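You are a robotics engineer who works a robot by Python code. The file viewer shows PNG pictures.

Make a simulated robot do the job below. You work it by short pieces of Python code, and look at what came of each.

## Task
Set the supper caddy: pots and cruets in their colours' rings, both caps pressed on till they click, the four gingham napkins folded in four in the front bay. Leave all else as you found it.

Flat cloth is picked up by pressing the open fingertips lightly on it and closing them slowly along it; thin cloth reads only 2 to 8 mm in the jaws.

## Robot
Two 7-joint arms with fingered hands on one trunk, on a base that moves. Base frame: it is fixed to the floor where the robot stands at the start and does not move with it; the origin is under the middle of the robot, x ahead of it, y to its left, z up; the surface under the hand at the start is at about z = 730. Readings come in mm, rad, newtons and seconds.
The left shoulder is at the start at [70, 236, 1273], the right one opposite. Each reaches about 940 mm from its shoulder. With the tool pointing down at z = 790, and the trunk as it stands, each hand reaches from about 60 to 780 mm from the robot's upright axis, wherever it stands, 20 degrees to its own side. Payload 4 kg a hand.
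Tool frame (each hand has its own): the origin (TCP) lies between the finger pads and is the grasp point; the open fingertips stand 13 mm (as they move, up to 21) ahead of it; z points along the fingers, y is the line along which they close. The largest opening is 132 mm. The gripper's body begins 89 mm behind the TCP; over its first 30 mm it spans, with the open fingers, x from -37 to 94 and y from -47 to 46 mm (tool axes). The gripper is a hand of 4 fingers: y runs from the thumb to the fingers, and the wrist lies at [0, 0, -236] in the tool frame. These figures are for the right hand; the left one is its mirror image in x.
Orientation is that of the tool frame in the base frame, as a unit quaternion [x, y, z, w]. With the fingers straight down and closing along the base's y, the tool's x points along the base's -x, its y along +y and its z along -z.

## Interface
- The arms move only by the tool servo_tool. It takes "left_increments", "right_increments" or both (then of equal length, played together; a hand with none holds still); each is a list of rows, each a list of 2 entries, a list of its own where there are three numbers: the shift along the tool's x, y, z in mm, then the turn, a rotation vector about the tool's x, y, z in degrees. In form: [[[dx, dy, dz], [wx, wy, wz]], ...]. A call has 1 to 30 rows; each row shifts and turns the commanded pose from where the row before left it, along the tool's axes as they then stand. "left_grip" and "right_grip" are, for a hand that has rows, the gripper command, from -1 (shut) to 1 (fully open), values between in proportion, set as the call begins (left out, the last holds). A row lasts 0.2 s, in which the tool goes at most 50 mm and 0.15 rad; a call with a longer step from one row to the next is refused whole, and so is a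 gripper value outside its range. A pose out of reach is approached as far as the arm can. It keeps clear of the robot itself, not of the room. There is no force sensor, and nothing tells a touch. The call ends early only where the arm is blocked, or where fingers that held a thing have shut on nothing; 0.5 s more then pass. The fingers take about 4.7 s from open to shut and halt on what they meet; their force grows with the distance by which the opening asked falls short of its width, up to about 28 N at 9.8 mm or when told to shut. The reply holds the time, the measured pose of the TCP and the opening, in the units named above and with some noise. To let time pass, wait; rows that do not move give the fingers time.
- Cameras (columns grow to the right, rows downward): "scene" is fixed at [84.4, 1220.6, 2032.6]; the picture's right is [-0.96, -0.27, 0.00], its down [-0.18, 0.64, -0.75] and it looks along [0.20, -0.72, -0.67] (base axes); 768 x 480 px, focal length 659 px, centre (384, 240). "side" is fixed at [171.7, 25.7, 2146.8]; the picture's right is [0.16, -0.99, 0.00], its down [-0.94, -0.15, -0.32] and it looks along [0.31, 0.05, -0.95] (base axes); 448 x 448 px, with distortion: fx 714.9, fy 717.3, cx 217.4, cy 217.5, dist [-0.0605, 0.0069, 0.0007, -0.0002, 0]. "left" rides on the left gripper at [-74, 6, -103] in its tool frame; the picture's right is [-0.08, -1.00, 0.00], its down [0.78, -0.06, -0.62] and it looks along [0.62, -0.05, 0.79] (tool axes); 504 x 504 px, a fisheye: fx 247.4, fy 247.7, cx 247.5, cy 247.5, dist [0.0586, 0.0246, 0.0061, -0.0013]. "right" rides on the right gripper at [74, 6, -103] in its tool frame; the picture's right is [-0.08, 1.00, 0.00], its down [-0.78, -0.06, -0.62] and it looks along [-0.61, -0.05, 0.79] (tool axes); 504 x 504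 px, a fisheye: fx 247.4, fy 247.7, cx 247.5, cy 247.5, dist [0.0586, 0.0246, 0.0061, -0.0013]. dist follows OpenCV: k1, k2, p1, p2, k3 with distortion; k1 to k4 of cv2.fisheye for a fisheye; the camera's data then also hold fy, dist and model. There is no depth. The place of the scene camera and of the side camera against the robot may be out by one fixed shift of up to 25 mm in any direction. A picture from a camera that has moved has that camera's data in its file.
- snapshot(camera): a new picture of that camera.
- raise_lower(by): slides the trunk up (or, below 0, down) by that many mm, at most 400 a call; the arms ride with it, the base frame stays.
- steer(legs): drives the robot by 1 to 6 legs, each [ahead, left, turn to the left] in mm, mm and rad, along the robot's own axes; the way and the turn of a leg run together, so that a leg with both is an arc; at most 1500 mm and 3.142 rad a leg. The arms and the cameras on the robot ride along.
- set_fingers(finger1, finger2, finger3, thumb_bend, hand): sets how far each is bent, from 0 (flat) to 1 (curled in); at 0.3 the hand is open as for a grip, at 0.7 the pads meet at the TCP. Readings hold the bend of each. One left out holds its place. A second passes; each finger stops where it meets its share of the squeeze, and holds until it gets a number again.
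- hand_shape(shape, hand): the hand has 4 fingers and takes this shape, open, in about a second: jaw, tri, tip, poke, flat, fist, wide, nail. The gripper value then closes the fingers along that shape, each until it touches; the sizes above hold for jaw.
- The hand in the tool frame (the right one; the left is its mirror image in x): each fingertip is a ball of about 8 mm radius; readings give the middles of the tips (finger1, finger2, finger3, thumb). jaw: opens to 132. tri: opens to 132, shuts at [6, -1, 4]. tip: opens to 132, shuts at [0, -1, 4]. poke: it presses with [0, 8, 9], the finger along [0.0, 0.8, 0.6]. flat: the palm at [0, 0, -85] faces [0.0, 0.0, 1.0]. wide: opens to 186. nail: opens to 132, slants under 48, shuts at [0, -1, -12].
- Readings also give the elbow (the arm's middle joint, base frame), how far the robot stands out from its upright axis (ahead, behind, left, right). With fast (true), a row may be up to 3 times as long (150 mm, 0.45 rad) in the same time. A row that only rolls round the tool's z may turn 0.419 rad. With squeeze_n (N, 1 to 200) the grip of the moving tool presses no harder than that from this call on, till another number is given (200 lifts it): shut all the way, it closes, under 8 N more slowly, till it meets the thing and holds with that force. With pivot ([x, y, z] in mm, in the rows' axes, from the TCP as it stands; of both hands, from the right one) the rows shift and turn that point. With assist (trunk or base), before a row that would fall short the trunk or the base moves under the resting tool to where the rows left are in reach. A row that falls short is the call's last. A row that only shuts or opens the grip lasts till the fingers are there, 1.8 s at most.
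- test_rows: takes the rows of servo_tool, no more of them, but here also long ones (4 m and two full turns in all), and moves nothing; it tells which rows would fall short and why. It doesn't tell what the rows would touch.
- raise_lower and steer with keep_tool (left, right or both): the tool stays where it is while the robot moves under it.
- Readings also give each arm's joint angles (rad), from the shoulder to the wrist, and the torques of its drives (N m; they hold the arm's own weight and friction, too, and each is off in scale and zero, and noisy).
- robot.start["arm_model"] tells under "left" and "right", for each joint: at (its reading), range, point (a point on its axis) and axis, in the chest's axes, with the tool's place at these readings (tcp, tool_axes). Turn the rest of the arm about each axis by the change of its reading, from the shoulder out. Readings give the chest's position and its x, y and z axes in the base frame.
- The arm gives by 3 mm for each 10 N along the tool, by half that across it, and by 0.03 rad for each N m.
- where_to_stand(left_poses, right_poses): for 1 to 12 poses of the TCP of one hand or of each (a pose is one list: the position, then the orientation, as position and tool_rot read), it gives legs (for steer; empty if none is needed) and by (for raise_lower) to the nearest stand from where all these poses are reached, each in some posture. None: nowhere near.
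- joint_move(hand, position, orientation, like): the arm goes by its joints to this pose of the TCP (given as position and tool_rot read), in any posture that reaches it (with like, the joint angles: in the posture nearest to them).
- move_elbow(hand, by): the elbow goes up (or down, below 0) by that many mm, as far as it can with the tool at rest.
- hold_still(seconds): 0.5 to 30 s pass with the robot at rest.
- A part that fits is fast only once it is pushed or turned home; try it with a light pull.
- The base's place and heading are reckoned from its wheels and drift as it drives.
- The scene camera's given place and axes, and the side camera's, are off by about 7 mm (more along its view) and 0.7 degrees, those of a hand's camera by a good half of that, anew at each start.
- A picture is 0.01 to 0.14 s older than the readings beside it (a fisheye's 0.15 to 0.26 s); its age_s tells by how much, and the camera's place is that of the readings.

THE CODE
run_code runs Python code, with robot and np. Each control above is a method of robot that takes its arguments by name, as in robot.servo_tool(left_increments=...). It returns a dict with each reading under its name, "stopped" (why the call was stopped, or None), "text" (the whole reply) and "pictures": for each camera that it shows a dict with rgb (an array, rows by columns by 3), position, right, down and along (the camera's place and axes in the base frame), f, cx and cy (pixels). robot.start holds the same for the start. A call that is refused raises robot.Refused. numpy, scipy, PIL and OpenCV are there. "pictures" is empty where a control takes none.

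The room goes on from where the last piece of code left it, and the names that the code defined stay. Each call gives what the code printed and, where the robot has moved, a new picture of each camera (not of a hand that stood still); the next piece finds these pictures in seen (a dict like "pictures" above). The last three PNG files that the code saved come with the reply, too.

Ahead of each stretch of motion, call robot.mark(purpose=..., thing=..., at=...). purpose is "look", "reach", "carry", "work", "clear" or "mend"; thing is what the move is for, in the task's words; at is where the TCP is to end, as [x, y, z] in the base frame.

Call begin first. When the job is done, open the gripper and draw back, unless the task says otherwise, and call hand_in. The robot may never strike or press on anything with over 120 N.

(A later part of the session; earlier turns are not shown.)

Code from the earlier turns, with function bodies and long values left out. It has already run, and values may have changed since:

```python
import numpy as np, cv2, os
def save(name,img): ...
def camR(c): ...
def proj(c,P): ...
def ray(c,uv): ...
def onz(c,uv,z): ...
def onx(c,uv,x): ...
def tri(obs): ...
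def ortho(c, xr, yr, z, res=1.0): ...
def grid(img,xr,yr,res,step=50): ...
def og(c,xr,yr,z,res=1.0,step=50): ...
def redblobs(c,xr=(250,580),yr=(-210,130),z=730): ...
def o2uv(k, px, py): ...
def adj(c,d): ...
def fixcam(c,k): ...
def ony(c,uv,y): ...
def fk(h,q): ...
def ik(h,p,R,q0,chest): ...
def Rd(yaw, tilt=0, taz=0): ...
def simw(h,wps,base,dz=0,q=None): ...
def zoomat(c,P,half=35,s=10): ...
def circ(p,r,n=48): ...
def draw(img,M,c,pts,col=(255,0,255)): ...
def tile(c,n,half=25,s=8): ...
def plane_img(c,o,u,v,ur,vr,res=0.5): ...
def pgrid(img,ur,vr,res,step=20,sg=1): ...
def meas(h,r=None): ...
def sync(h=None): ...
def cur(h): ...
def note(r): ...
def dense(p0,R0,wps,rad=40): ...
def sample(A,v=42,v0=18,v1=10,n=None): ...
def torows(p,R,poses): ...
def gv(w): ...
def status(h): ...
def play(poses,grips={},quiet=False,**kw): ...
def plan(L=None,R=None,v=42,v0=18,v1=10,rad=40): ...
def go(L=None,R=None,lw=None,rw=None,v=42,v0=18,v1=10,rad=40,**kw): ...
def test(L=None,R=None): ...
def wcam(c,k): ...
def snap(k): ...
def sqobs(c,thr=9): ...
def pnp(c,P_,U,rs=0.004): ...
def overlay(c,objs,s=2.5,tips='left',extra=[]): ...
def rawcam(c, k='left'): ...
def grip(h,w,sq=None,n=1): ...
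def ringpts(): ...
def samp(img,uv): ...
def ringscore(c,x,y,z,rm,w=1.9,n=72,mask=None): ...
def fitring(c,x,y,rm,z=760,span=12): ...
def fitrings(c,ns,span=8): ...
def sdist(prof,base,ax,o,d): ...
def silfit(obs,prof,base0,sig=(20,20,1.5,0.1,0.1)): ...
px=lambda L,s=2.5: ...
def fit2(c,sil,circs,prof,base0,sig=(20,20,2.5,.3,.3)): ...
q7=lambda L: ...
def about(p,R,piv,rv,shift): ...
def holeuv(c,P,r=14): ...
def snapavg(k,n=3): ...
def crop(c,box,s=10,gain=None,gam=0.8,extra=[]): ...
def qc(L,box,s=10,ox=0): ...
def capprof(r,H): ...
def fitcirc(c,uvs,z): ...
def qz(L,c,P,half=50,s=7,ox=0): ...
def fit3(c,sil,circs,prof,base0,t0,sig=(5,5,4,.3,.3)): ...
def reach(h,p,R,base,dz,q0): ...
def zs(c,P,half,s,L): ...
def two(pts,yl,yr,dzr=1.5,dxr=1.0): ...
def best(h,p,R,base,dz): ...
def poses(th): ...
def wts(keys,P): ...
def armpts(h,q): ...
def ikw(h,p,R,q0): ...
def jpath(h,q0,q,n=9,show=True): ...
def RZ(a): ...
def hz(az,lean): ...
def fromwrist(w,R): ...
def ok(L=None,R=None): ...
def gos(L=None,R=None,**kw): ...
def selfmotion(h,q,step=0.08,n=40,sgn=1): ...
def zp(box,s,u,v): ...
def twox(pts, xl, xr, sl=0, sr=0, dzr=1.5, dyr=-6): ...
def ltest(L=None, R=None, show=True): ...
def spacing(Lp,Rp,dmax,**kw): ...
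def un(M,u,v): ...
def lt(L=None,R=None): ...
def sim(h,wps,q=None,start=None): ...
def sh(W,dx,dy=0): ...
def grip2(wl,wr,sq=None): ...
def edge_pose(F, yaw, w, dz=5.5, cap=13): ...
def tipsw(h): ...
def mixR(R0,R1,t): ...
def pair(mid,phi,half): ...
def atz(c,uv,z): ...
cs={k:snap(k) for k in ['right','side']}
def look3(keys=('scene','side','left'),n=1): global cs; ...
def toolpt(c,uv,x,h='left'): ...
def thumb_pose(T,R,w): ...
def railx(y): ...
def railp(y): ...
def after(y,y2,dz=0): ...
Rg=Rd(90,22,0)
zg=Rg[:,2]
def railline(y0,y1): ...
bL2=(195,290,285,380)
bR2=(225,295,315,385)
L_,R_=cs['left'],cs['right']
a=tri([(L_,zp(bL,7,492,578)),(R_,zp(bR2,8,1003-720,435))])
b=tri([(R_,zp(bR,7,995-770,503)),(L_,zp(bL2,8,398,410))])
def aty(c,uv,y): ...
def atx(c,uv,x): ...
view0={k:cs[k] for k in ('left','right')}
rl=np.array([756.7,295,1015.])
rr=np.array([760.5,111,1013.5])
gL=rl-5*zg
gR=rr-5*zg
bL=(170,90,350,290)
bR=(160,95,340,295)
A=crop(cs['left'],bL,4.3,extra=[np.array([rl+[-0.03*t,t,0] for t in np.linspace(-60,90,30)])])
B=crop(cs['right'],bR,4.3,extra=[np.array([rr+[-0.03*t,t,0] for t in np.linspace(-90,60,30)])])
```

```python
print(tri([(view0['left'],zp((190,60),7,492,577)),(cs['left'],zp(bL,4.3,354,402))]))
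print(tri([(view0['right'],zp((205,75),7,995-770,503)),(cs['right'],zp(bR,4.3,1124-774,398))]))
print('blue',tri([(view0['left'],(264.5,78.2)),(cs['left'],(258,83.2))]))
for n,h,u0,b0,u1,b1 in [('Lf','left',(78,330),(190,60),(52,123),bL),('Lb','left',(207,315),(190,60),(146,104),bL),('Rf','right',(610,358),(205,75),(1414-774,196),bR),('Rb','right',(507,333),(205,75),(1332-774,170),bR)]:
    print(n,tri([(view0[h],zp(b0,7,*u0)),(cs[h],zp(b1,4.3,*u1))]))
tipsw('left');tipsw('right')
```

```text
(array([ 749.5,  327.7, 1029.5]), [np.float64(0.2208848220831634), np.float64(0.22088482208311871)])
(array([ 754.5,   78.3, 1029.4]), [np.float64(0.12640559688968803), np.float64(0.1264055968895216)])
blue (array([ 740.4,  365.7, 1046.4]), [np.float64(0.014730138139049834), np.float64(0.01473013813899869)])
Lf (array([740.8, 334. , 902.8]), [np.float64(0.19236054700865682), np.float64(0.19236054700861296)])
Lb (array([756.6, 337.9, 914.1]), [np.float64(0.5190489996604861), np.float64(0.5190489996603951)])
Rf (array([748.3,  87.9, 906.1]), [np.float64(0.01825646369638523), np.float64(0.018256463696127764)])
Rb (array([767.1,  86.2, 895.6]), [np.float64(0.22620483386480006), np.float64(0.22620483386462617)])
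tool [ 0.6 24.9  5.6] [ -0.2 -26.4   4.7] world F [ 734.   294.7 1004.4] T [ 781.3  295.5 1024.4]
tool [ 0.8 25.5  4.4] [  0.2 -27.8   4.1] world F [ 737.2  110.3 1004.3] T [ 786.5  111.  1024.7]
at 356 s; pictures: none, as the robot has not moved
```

```python
robot.mark(purpose='reach',thing='green napkin',at=(gL-4*zg).round().tolist())
P={'left':[(gL-2*zg,Rg),(gL-4*zg,Rg)]+[(gL-4*zg,Rg)]*3,'right':[(gR-2*zg,Rg),(gR-4*zg,Rg)]+[(gR-4*zg,Rg)]*3}
r=play(P,{'left':-1,'right':-1},squeeze_n=9)
print(r['text'][:300])
def railview(name='a.png'):
    look3(keys=('left','right'),n=2)
    save(name,np.hstack([crop(cs['left'],(170,110,350,310),4.3),crop(cs['right'],(160,115,340,315),4.3)]))
railview(); tipsw('left');tipsw('right')
```

```text
left at [ 753.9  295.7 1023.5] off cmd [0.6 0.7 0.2] ang 0.2 w 7.2 bend [0.02, 0.64, 0.02, 0.68] q [1.76, 0.22, -2.06, 1.21, -1.0, -0.0, -0.53] elb [435.0, 491.0, 1402.0] t 357.2
right at [ 757.5  110.9 1022.8] off cmd [ 0.4 -0.1  1. ] ang 0.3 w 6.0 bend [0.01, 0.67, 0.0, 0.66] q [1.68, 0.23, -1.92, 1.16, -1.09, -0.09, -0.61] elb [439.0, -77.0, 1380.0] t 357.2
clock: 357.2
left_position: [751.4, 302.4, 1022.5]
left_tool_rot: [0.695, -0.693, 0.136, -0.134]
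left_gripper_width: 7.2
left_shape: tip
left_bend: [0.02, 0.64, 0.02, 0.68]
left_fingertips: [[-23.2, 101.3, -12.4], [0.4, 16.6, 6.9], [22.9, 101.2, -10.4], [-0.3, -15.0, 5.0]]
left_joint angles: [1.761,
tool [ 0.4 16.6  6.9] [ -0.3 -15.    5. ] world F [ 741.1  295.2 1010.9] T [ 769.7  296.  1024.5]
tool [-0.3 11.9  8. ] [ -1.2 -19.2   5. ] world F [ 749.5  111.2 1010.9] T [ 777.2  112.  1025.4]
at 358 s; pictures: scene, right, left, side, a.png
```

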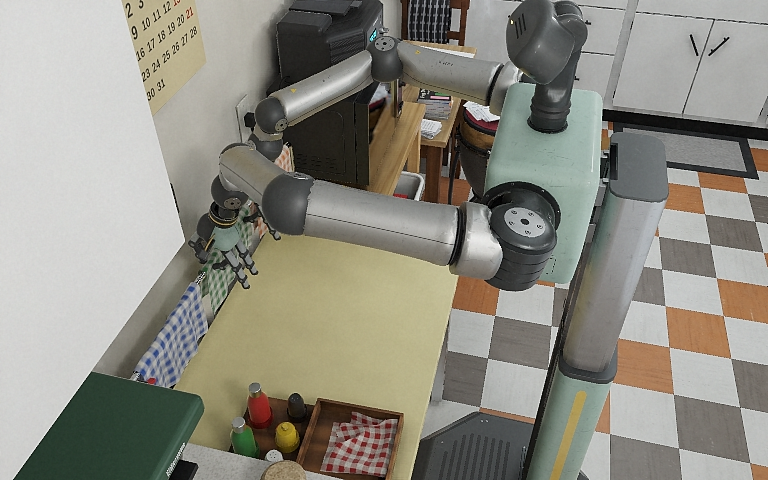

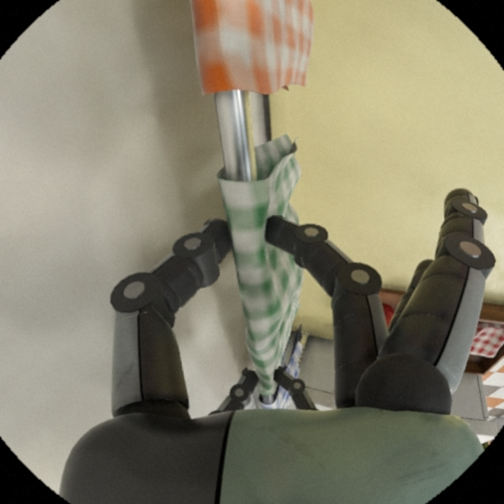

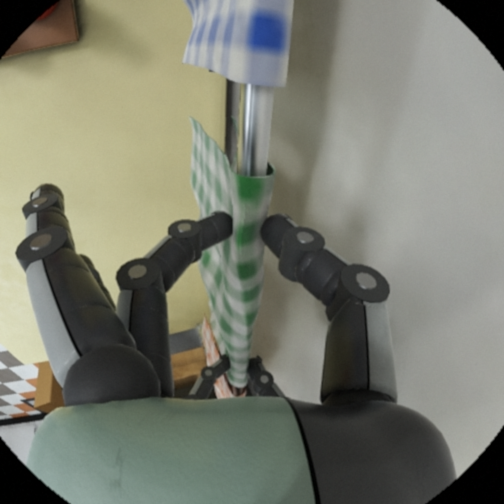

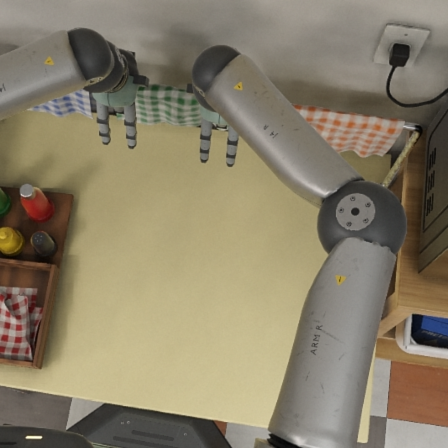

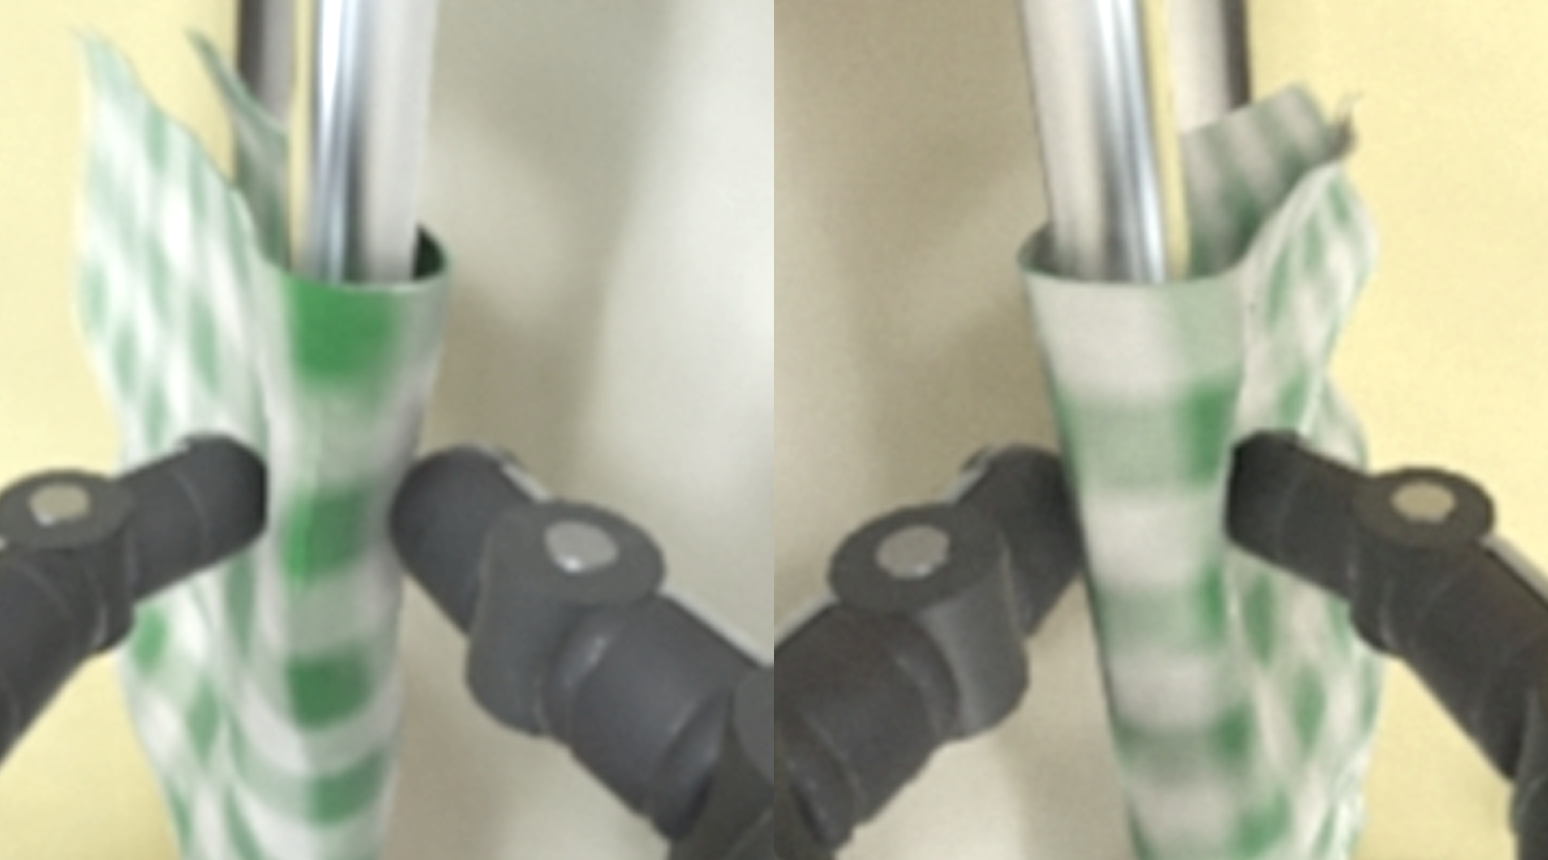

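```python
robot.mark(purpose='carry',thing='green napkin',at=(gL-30*zg).round().tolist())
ds=[7,10,12.5,15,17,19,21,23.5,26.5,30]
P={'left':[(gL-d*zg,Rg) for d in ds],'right':[(gR-d*zg,Rg) for d in ds]}
r=play(P,{'left':-1,'right':-1},squeeze_n=14)
railview(); tipsw('left');tipsw('right')
```

```text
left at [ 744.   295.3 1046.2] off cmd [ 0.4  0.3 -1.3] ang 0.2 w 4.8 bend [0.27, 0.7, 0.26, 0.69] q [1.8, 0.24, -2.04, 1.28, -1.04, -0.0, -0.5] elb [432.0, 500.0, 1417.0] t 360.1
right at [ 747.7  111.9 1046.7] off cmd [0.3 0.9 0.7] ang 0.3 w 3.6 bend [0.26, 0.71, 0.26, 0.68] q [1.72, 0.26, -1.89, 1.23, -1.14, -0.09, -0.58] elb [436.0, -86.0, 1394.0] t 360.1
tool [1.  8.2 3.6] [-0.3 -9.7  3.3] world F [ 737.7  294.3 1039.8] T [ 754.2  295.6 1046.8]
tool [0.  6.7 3.7] [  0.4 -11.2   1.7] world F [ 742.9  111.9 1040.8] T [ 758.7  111.5 1049.3]
at 360 s; pictures: scene, right, left, side, a.png
```

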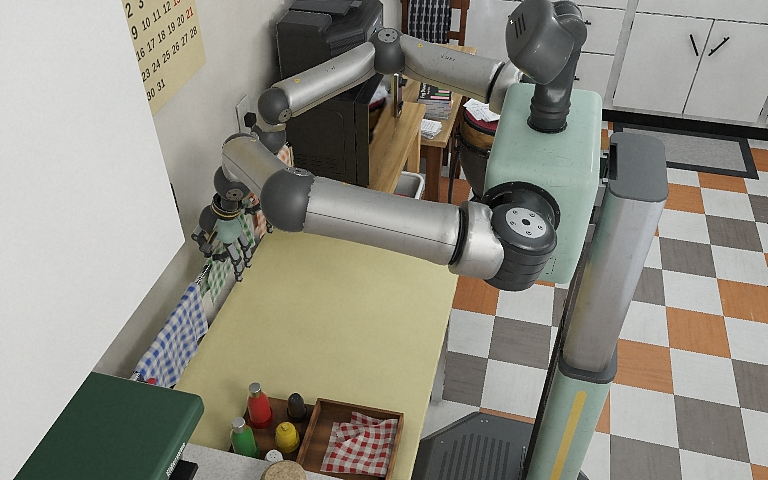

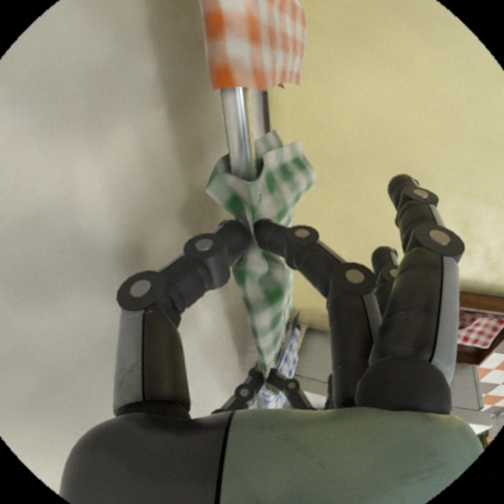

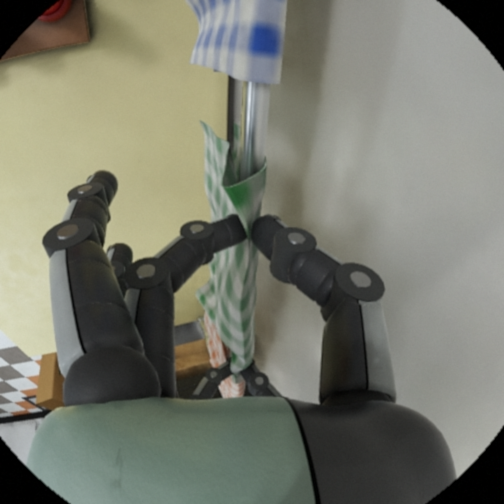

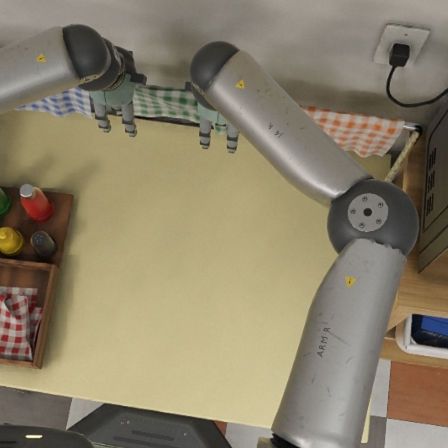

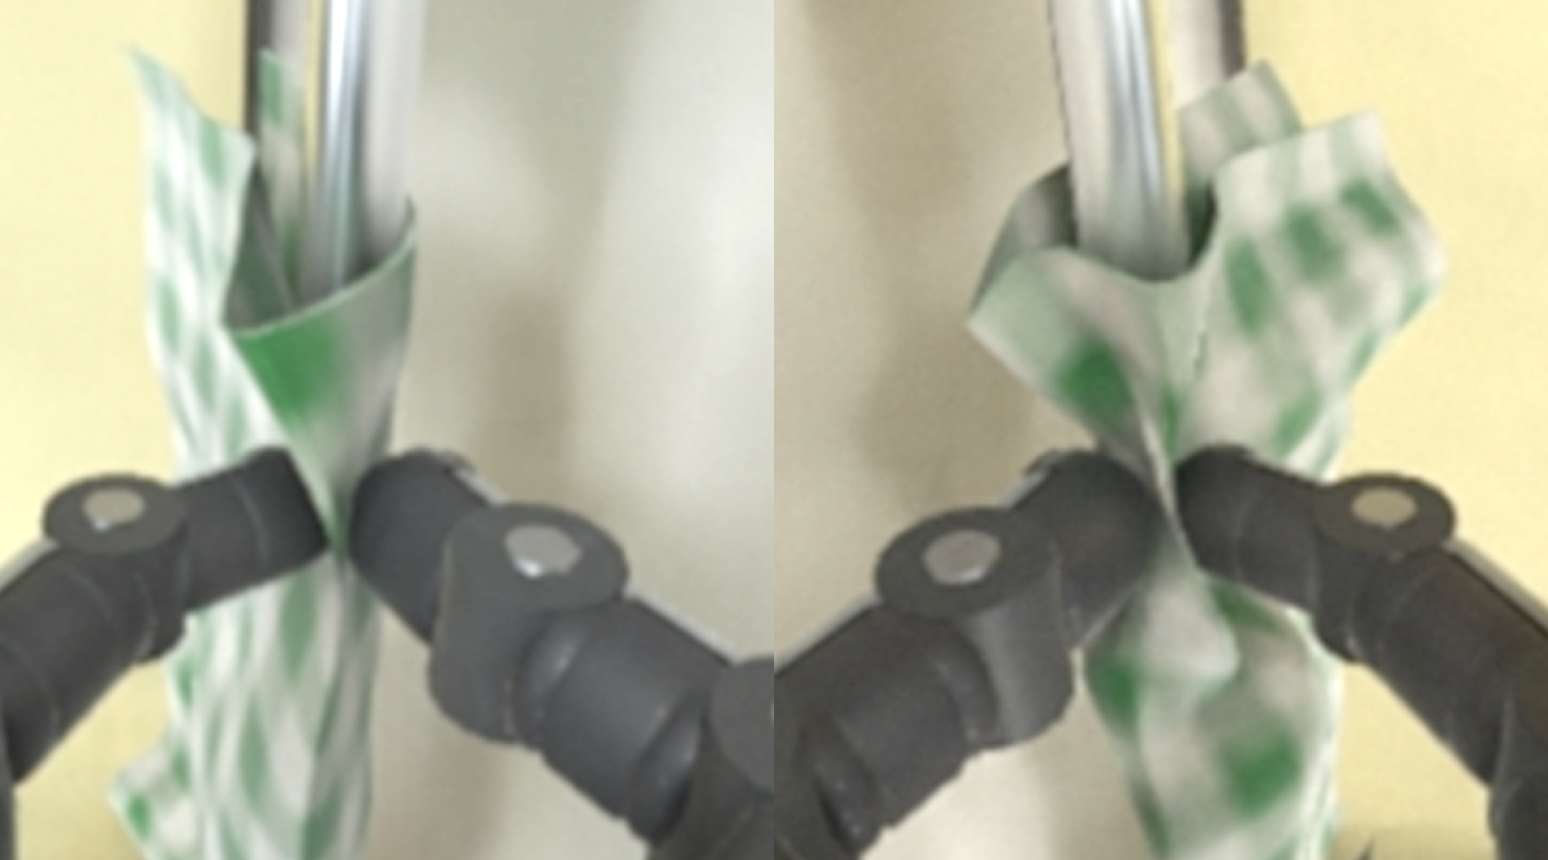

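```python
def both(pts,yl0,yl1,gap=184.,dzr=0.,dxr=0.):
    L=[];R=[]
    for x,z,t,s in pts:
        y=yl0+(yl1-yl0)*s
        L.append(((x,y,z),Rd(90,t,0))); R.append(((x+dxr,y-gap,z+dzr),Rd(90,t,0)))
    return L,R
Lw,Rw=both([(722,1105,22,0),(680,1140,22,0.1),(610,1080,18,0.5),(535,900,12,1)],295,312,dxr=2)
robot.mark(purpose='carry',thing='green napkin',at=[535,312,900])
gos(L=Lw,R=Rw,v=30,v0=10,v1=12,rad=50)
look3(keys=('scene','side','left','right'),n=2)
save('a.png',np.hstack([cv2.resize(cs[k]['rgb'],None,fx=1.6,fy=1.6,interpolation=cv2.INTER_CUBIC) for k in ('left','right')]))
save('b.png',crop(cs['scene'],(220,250,400,400),6))
```

```text
left at [534.5 312.3 898.7] off cmd [-0.5  0.3 -1.3] ang 0.3 w 4.4 bend [0.27, 0.7, 0.26, 0.7] q [1.61, 0.42, -2.11, 1.84, -1.01, -0.3, -0.19] elb [422.0, 560.0, 1351.0] t 364.3
right at [537.3 128.9 900.4] off cmd [0.3 0.9 0.4] ang 0.4 w 3.6 bend [0.26, 0.71, 0.26, 0.68] q [1.56, 0.33, -2.02, 1.78, -1.09, -0.32, -0.15] elb [432.0, -115.0, 1334.0] t 364.3
at 365 s; pictures: scene, right, left, side, a.png, b.png
```

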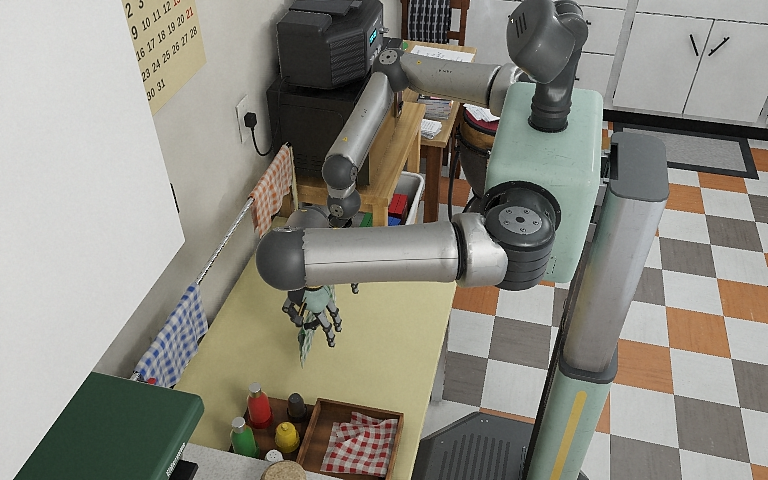

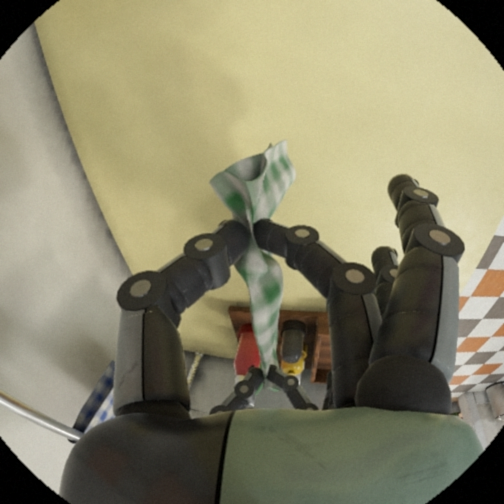

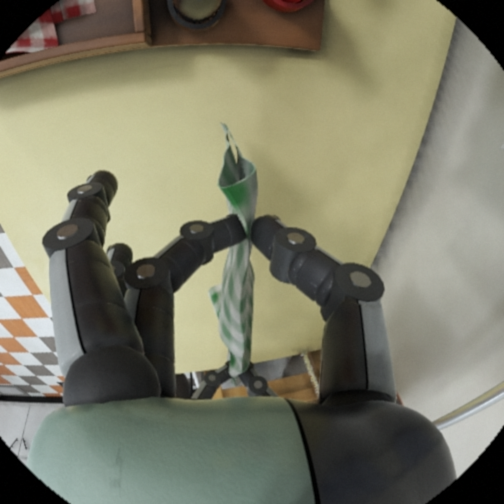

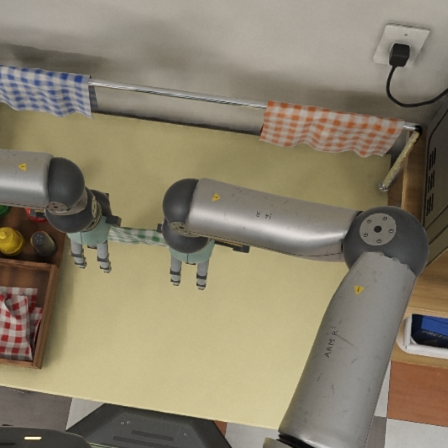

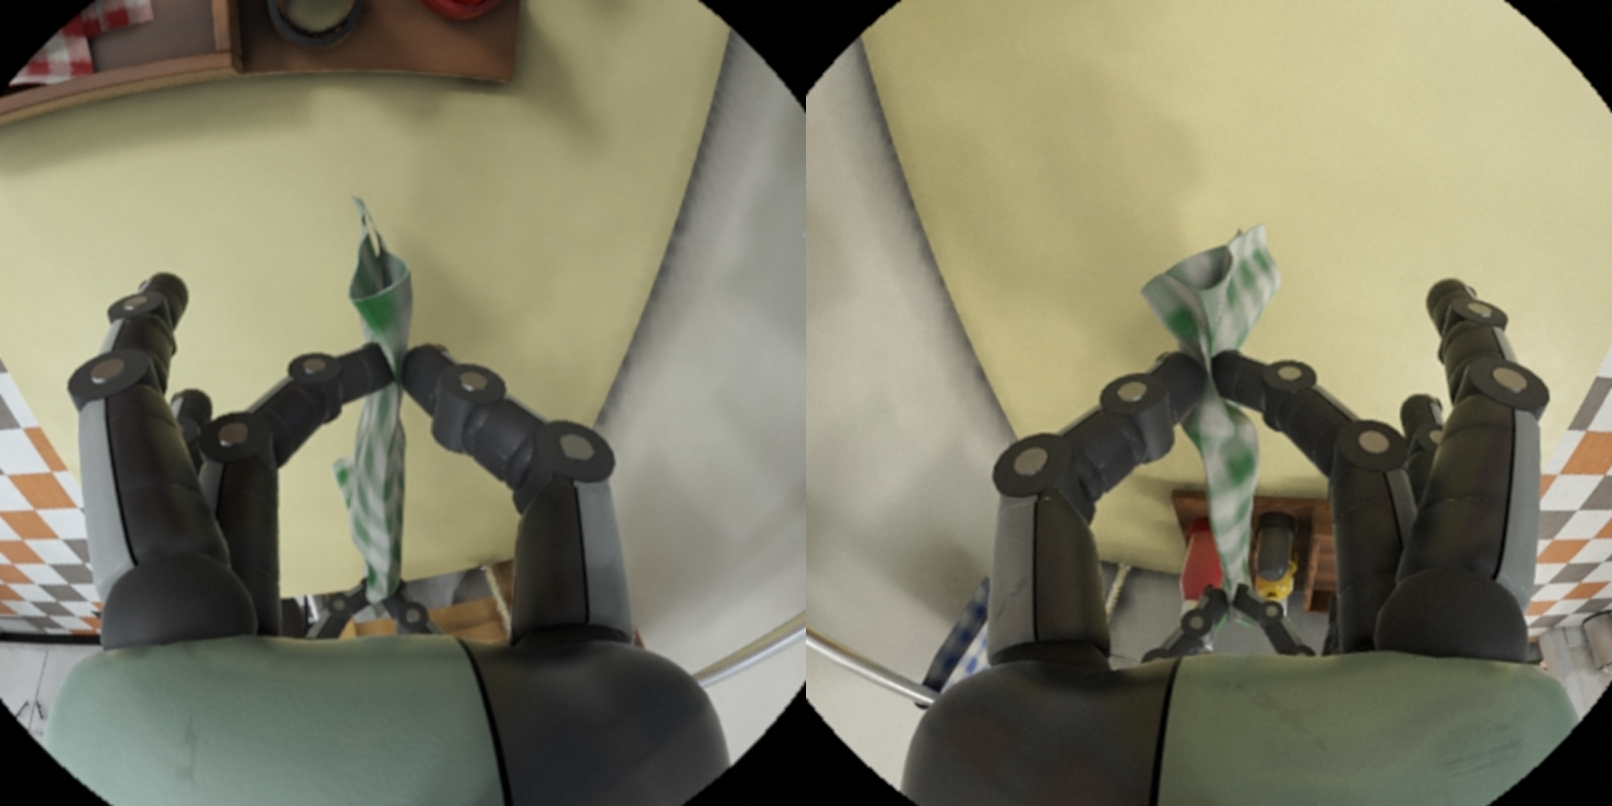

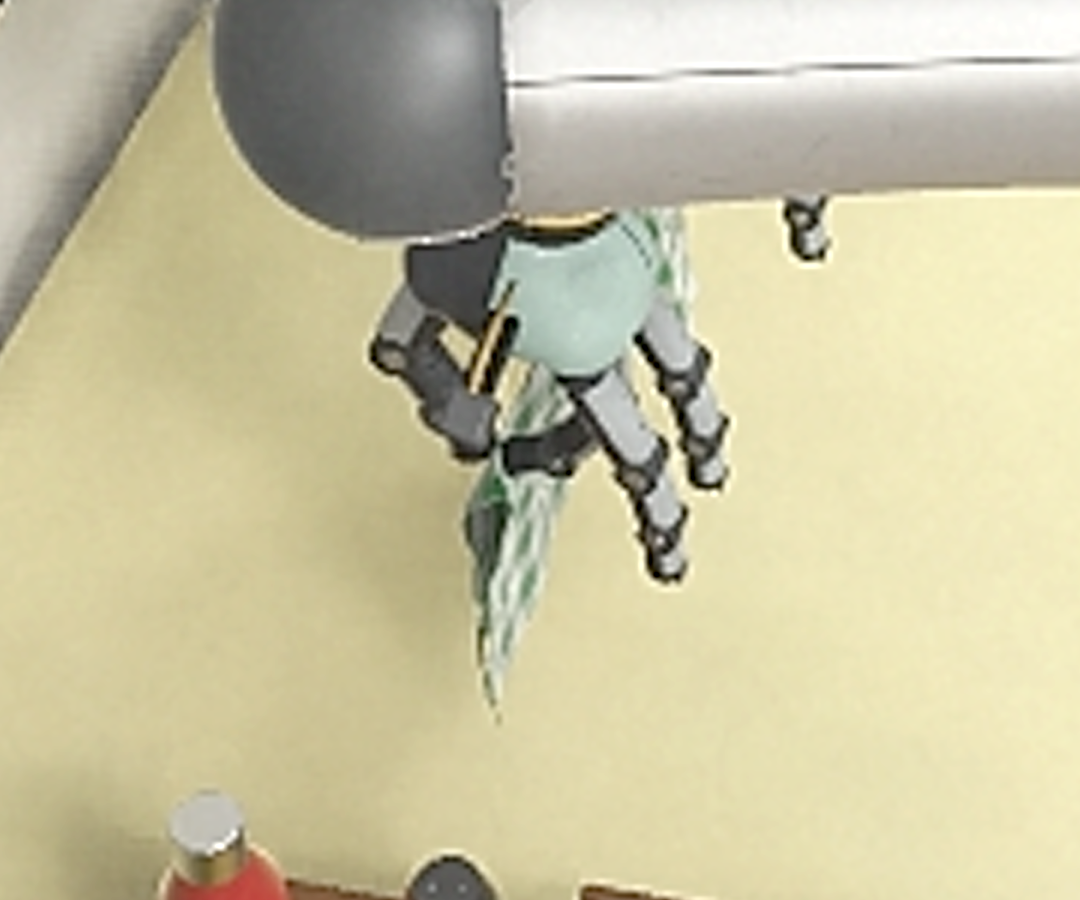

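```python
Lw,Rw=both([(490,856,10,1),(400,792,6,1),(308,750,0,1)],312,312,gap=185,dxr=2,dzr=1.5)
robot.mark(purpose='work',thing='green napkin',at=[308,312,750])
gos(L=Lw,R=Rw,v=24,v0=14,v1=8,rad=40)
look3(keys=('scene','side','left','right'),n=2)
save('a.png',np.hstack([cv2.resize(cs[k]['rgb'],None,fx=1.6,fy=1.6,interpolation=cv2.INTER_CUBIC) for k in ('left','right')]))
save('b.png',np.hstack([og(cs[k],(240,480),(60,400),730,0.65,20) for k in ('left','right','side')]))
```

```text
left at [307.2 312.3 749.6] off cmd [-0.8  0.3 -0.4] ang 0.3 w 4.4 bend [0.27, 0.7, 0.26, 0.7] q [1.18, 0.39, -2.23, 1.94, -0.9, -0.61, -0.12] elb [392.0, 552.0, 1211.0] t 368.7
right at [311.3 128.2 751.7] off cmd [1.3 1.2 0.2] ang 0.5 w 3.6 bend [0.26, 0.71, 0.26, 0.68] q [1.18, 0.27, -2.19, 1.88, -0.97, -0.57, -0.01] elb [403.0, -96.0, 1205.0] t 368.7
at 369 s; pictures: scene, right, left, side, a.png, b.png
```

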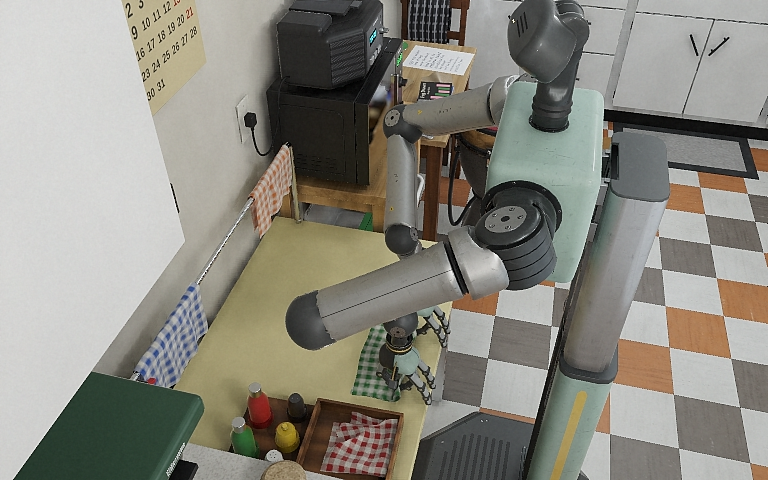

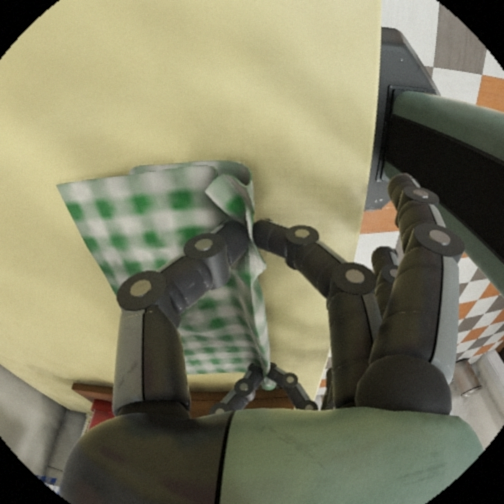

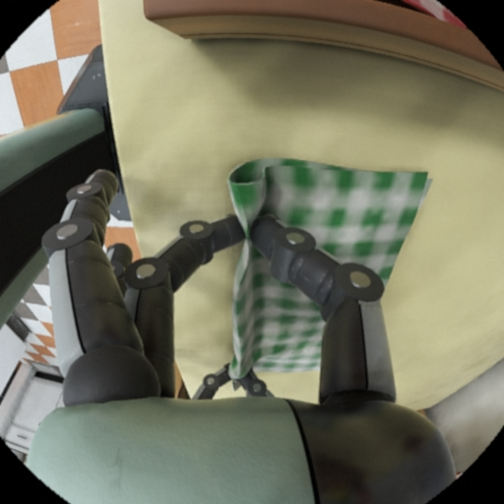

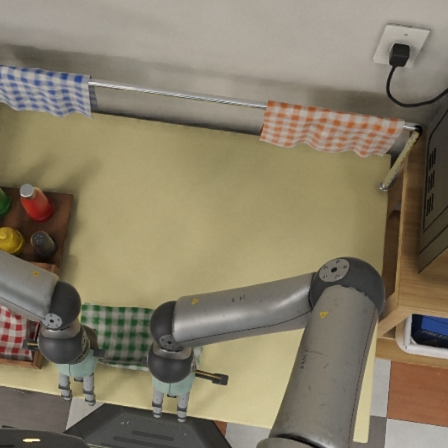

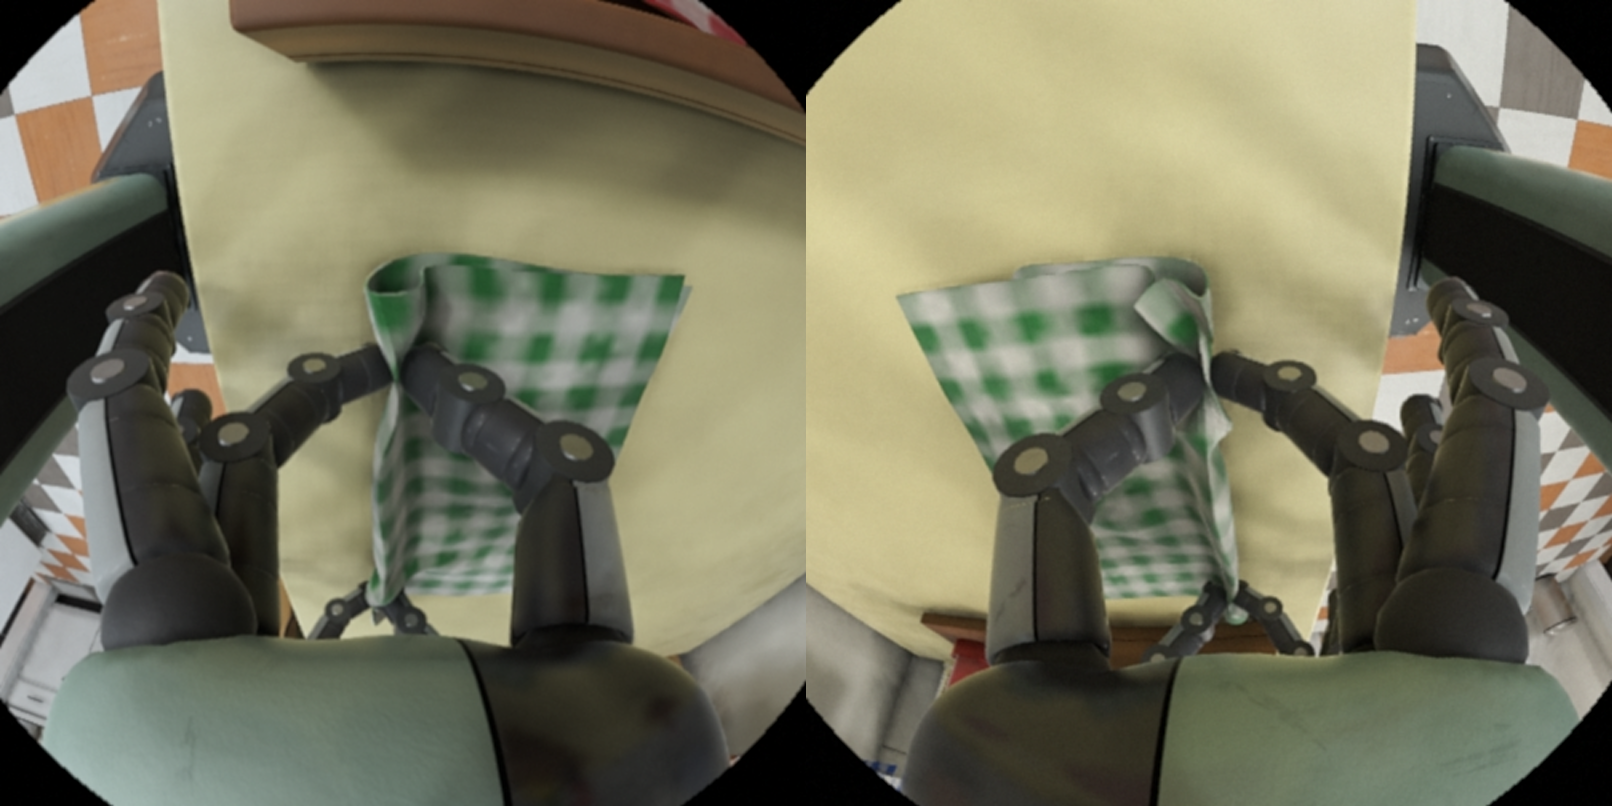

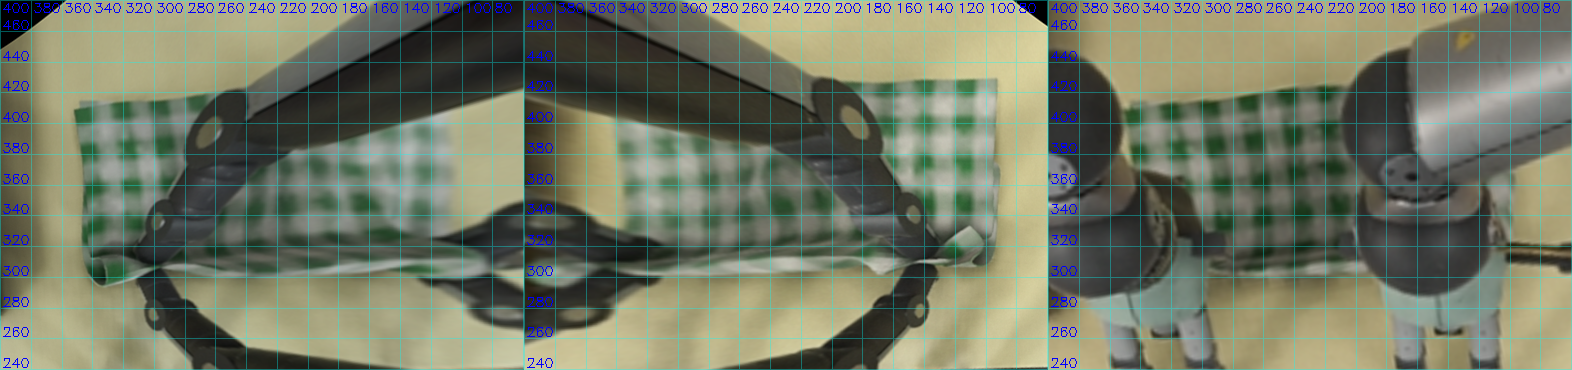

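```python
look3(keys=('right','left'),n=5)
save('a.png',crop(cs['right'],(40,140,290,300),6))
save('b.png',crop(cs['left'],(210,140,450,300),6))
```

```text
at 369 s; pictures: a.png, b.png
```

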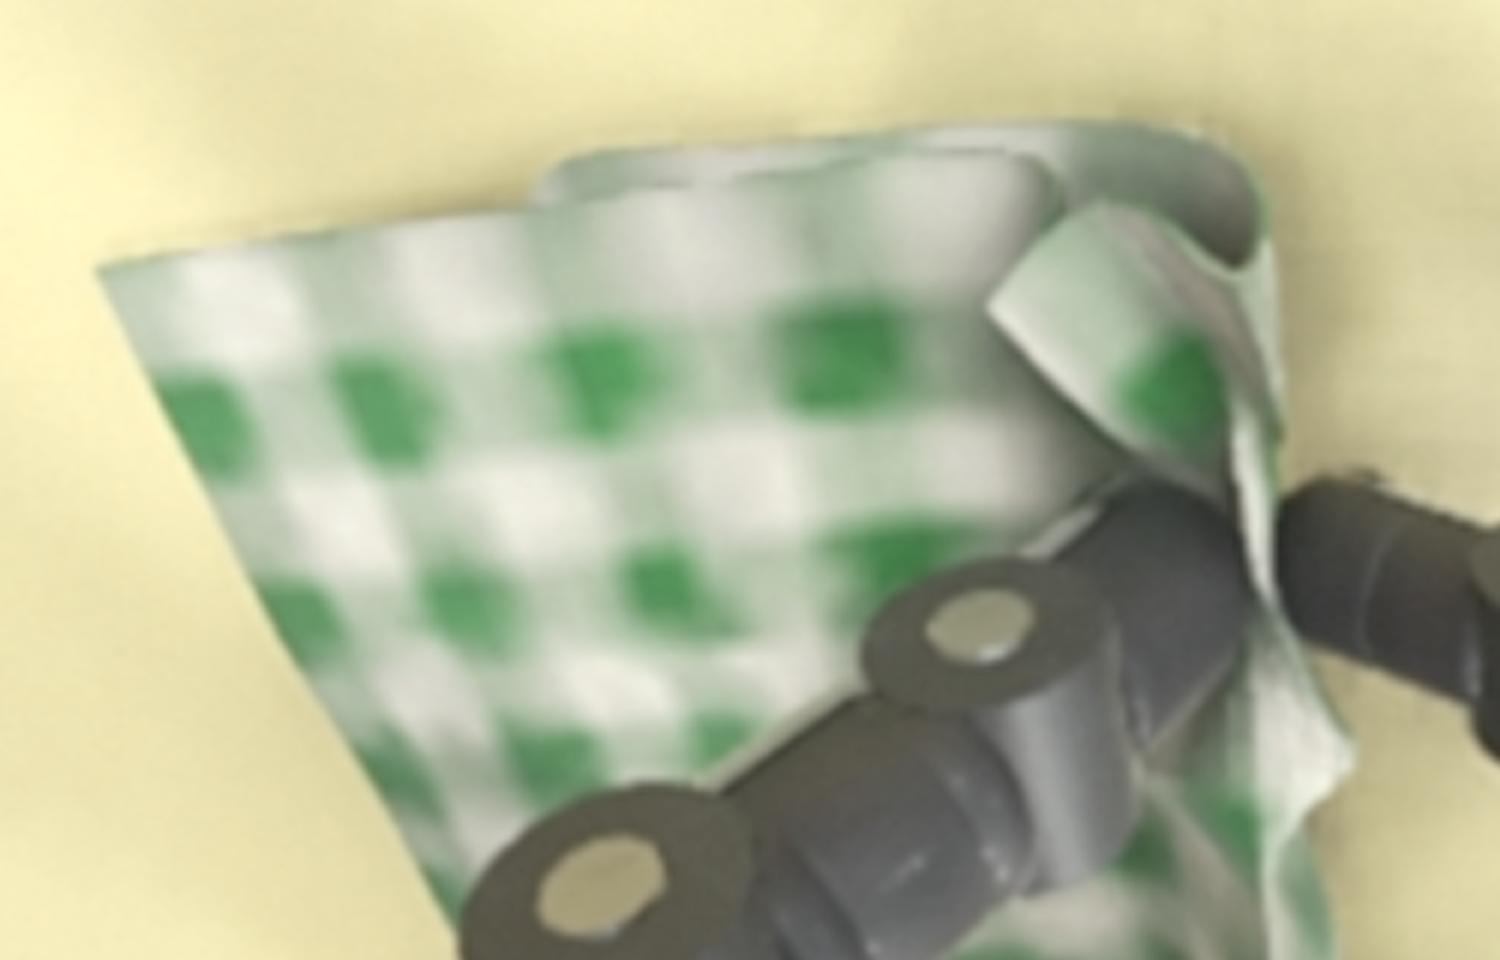

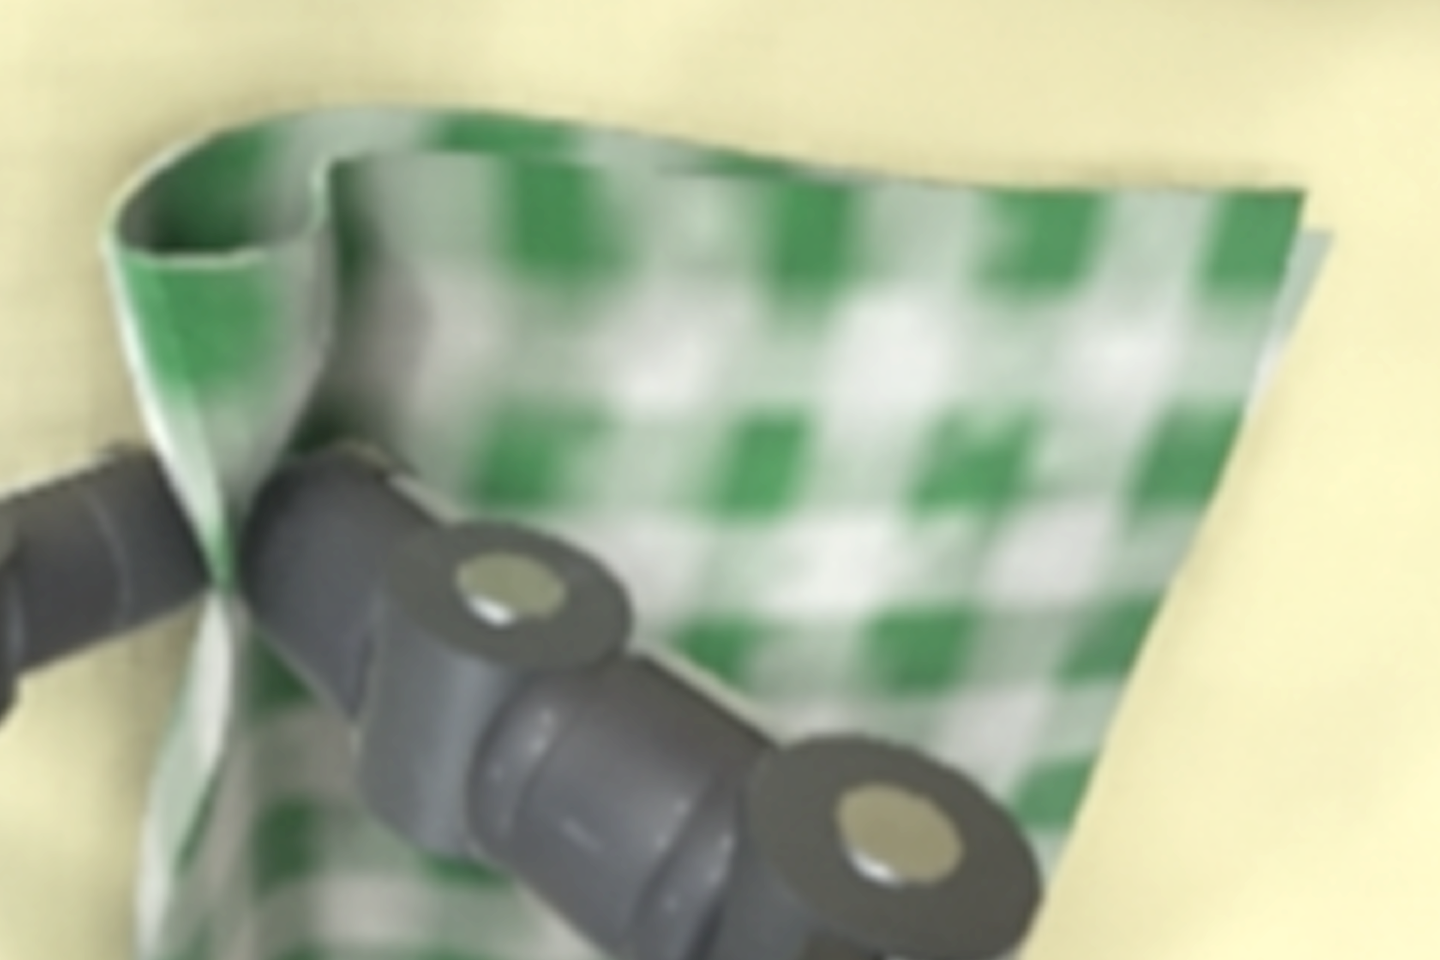

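```python
Lw,Rw=both([(355,802,4,1),(418,846,8,1)],312,312,gap=185,dxr=2,dzr=3)
robot.mark(purpose='mend',thing='green napkin',at=[418,312,846])
gos(L=Lw,R=Rw,v=24,v0=12,v1=8,rad=40)
look3(keys=('left','right'),n=2)
save('a.png',np.hstack([crop(cs['left'],(150,90,370,330),3.6),crop(cs['right'],(140,90,360,330),3.6)]))
```

```text
left at [417.3 312.7 846. ] off cmd [-0.7  0.7  0. ] ang 0.2 w 4.4 bend [0.27, 0.7, 0.26, 0.7] q [1.43, 0.44, -2.12, 2.03, -1.05, -0.51, -0.05] elb [414.0, 567.0, 1292.0] t 370.8
right at [420.9 128.6 850. ] off cmd [0.9 1.6 1. ] ang 0.3 w 3.6 bend [0.26, 0.71, 0.26, 0.68] q [1.43, 0.32, -2.09, 1.97, -1.1, -0.47, 0.04] elb [428.0, -111.0, 1291.0] t 370.8
at 371 s; pictures: scene, right, left, side, a.png
```

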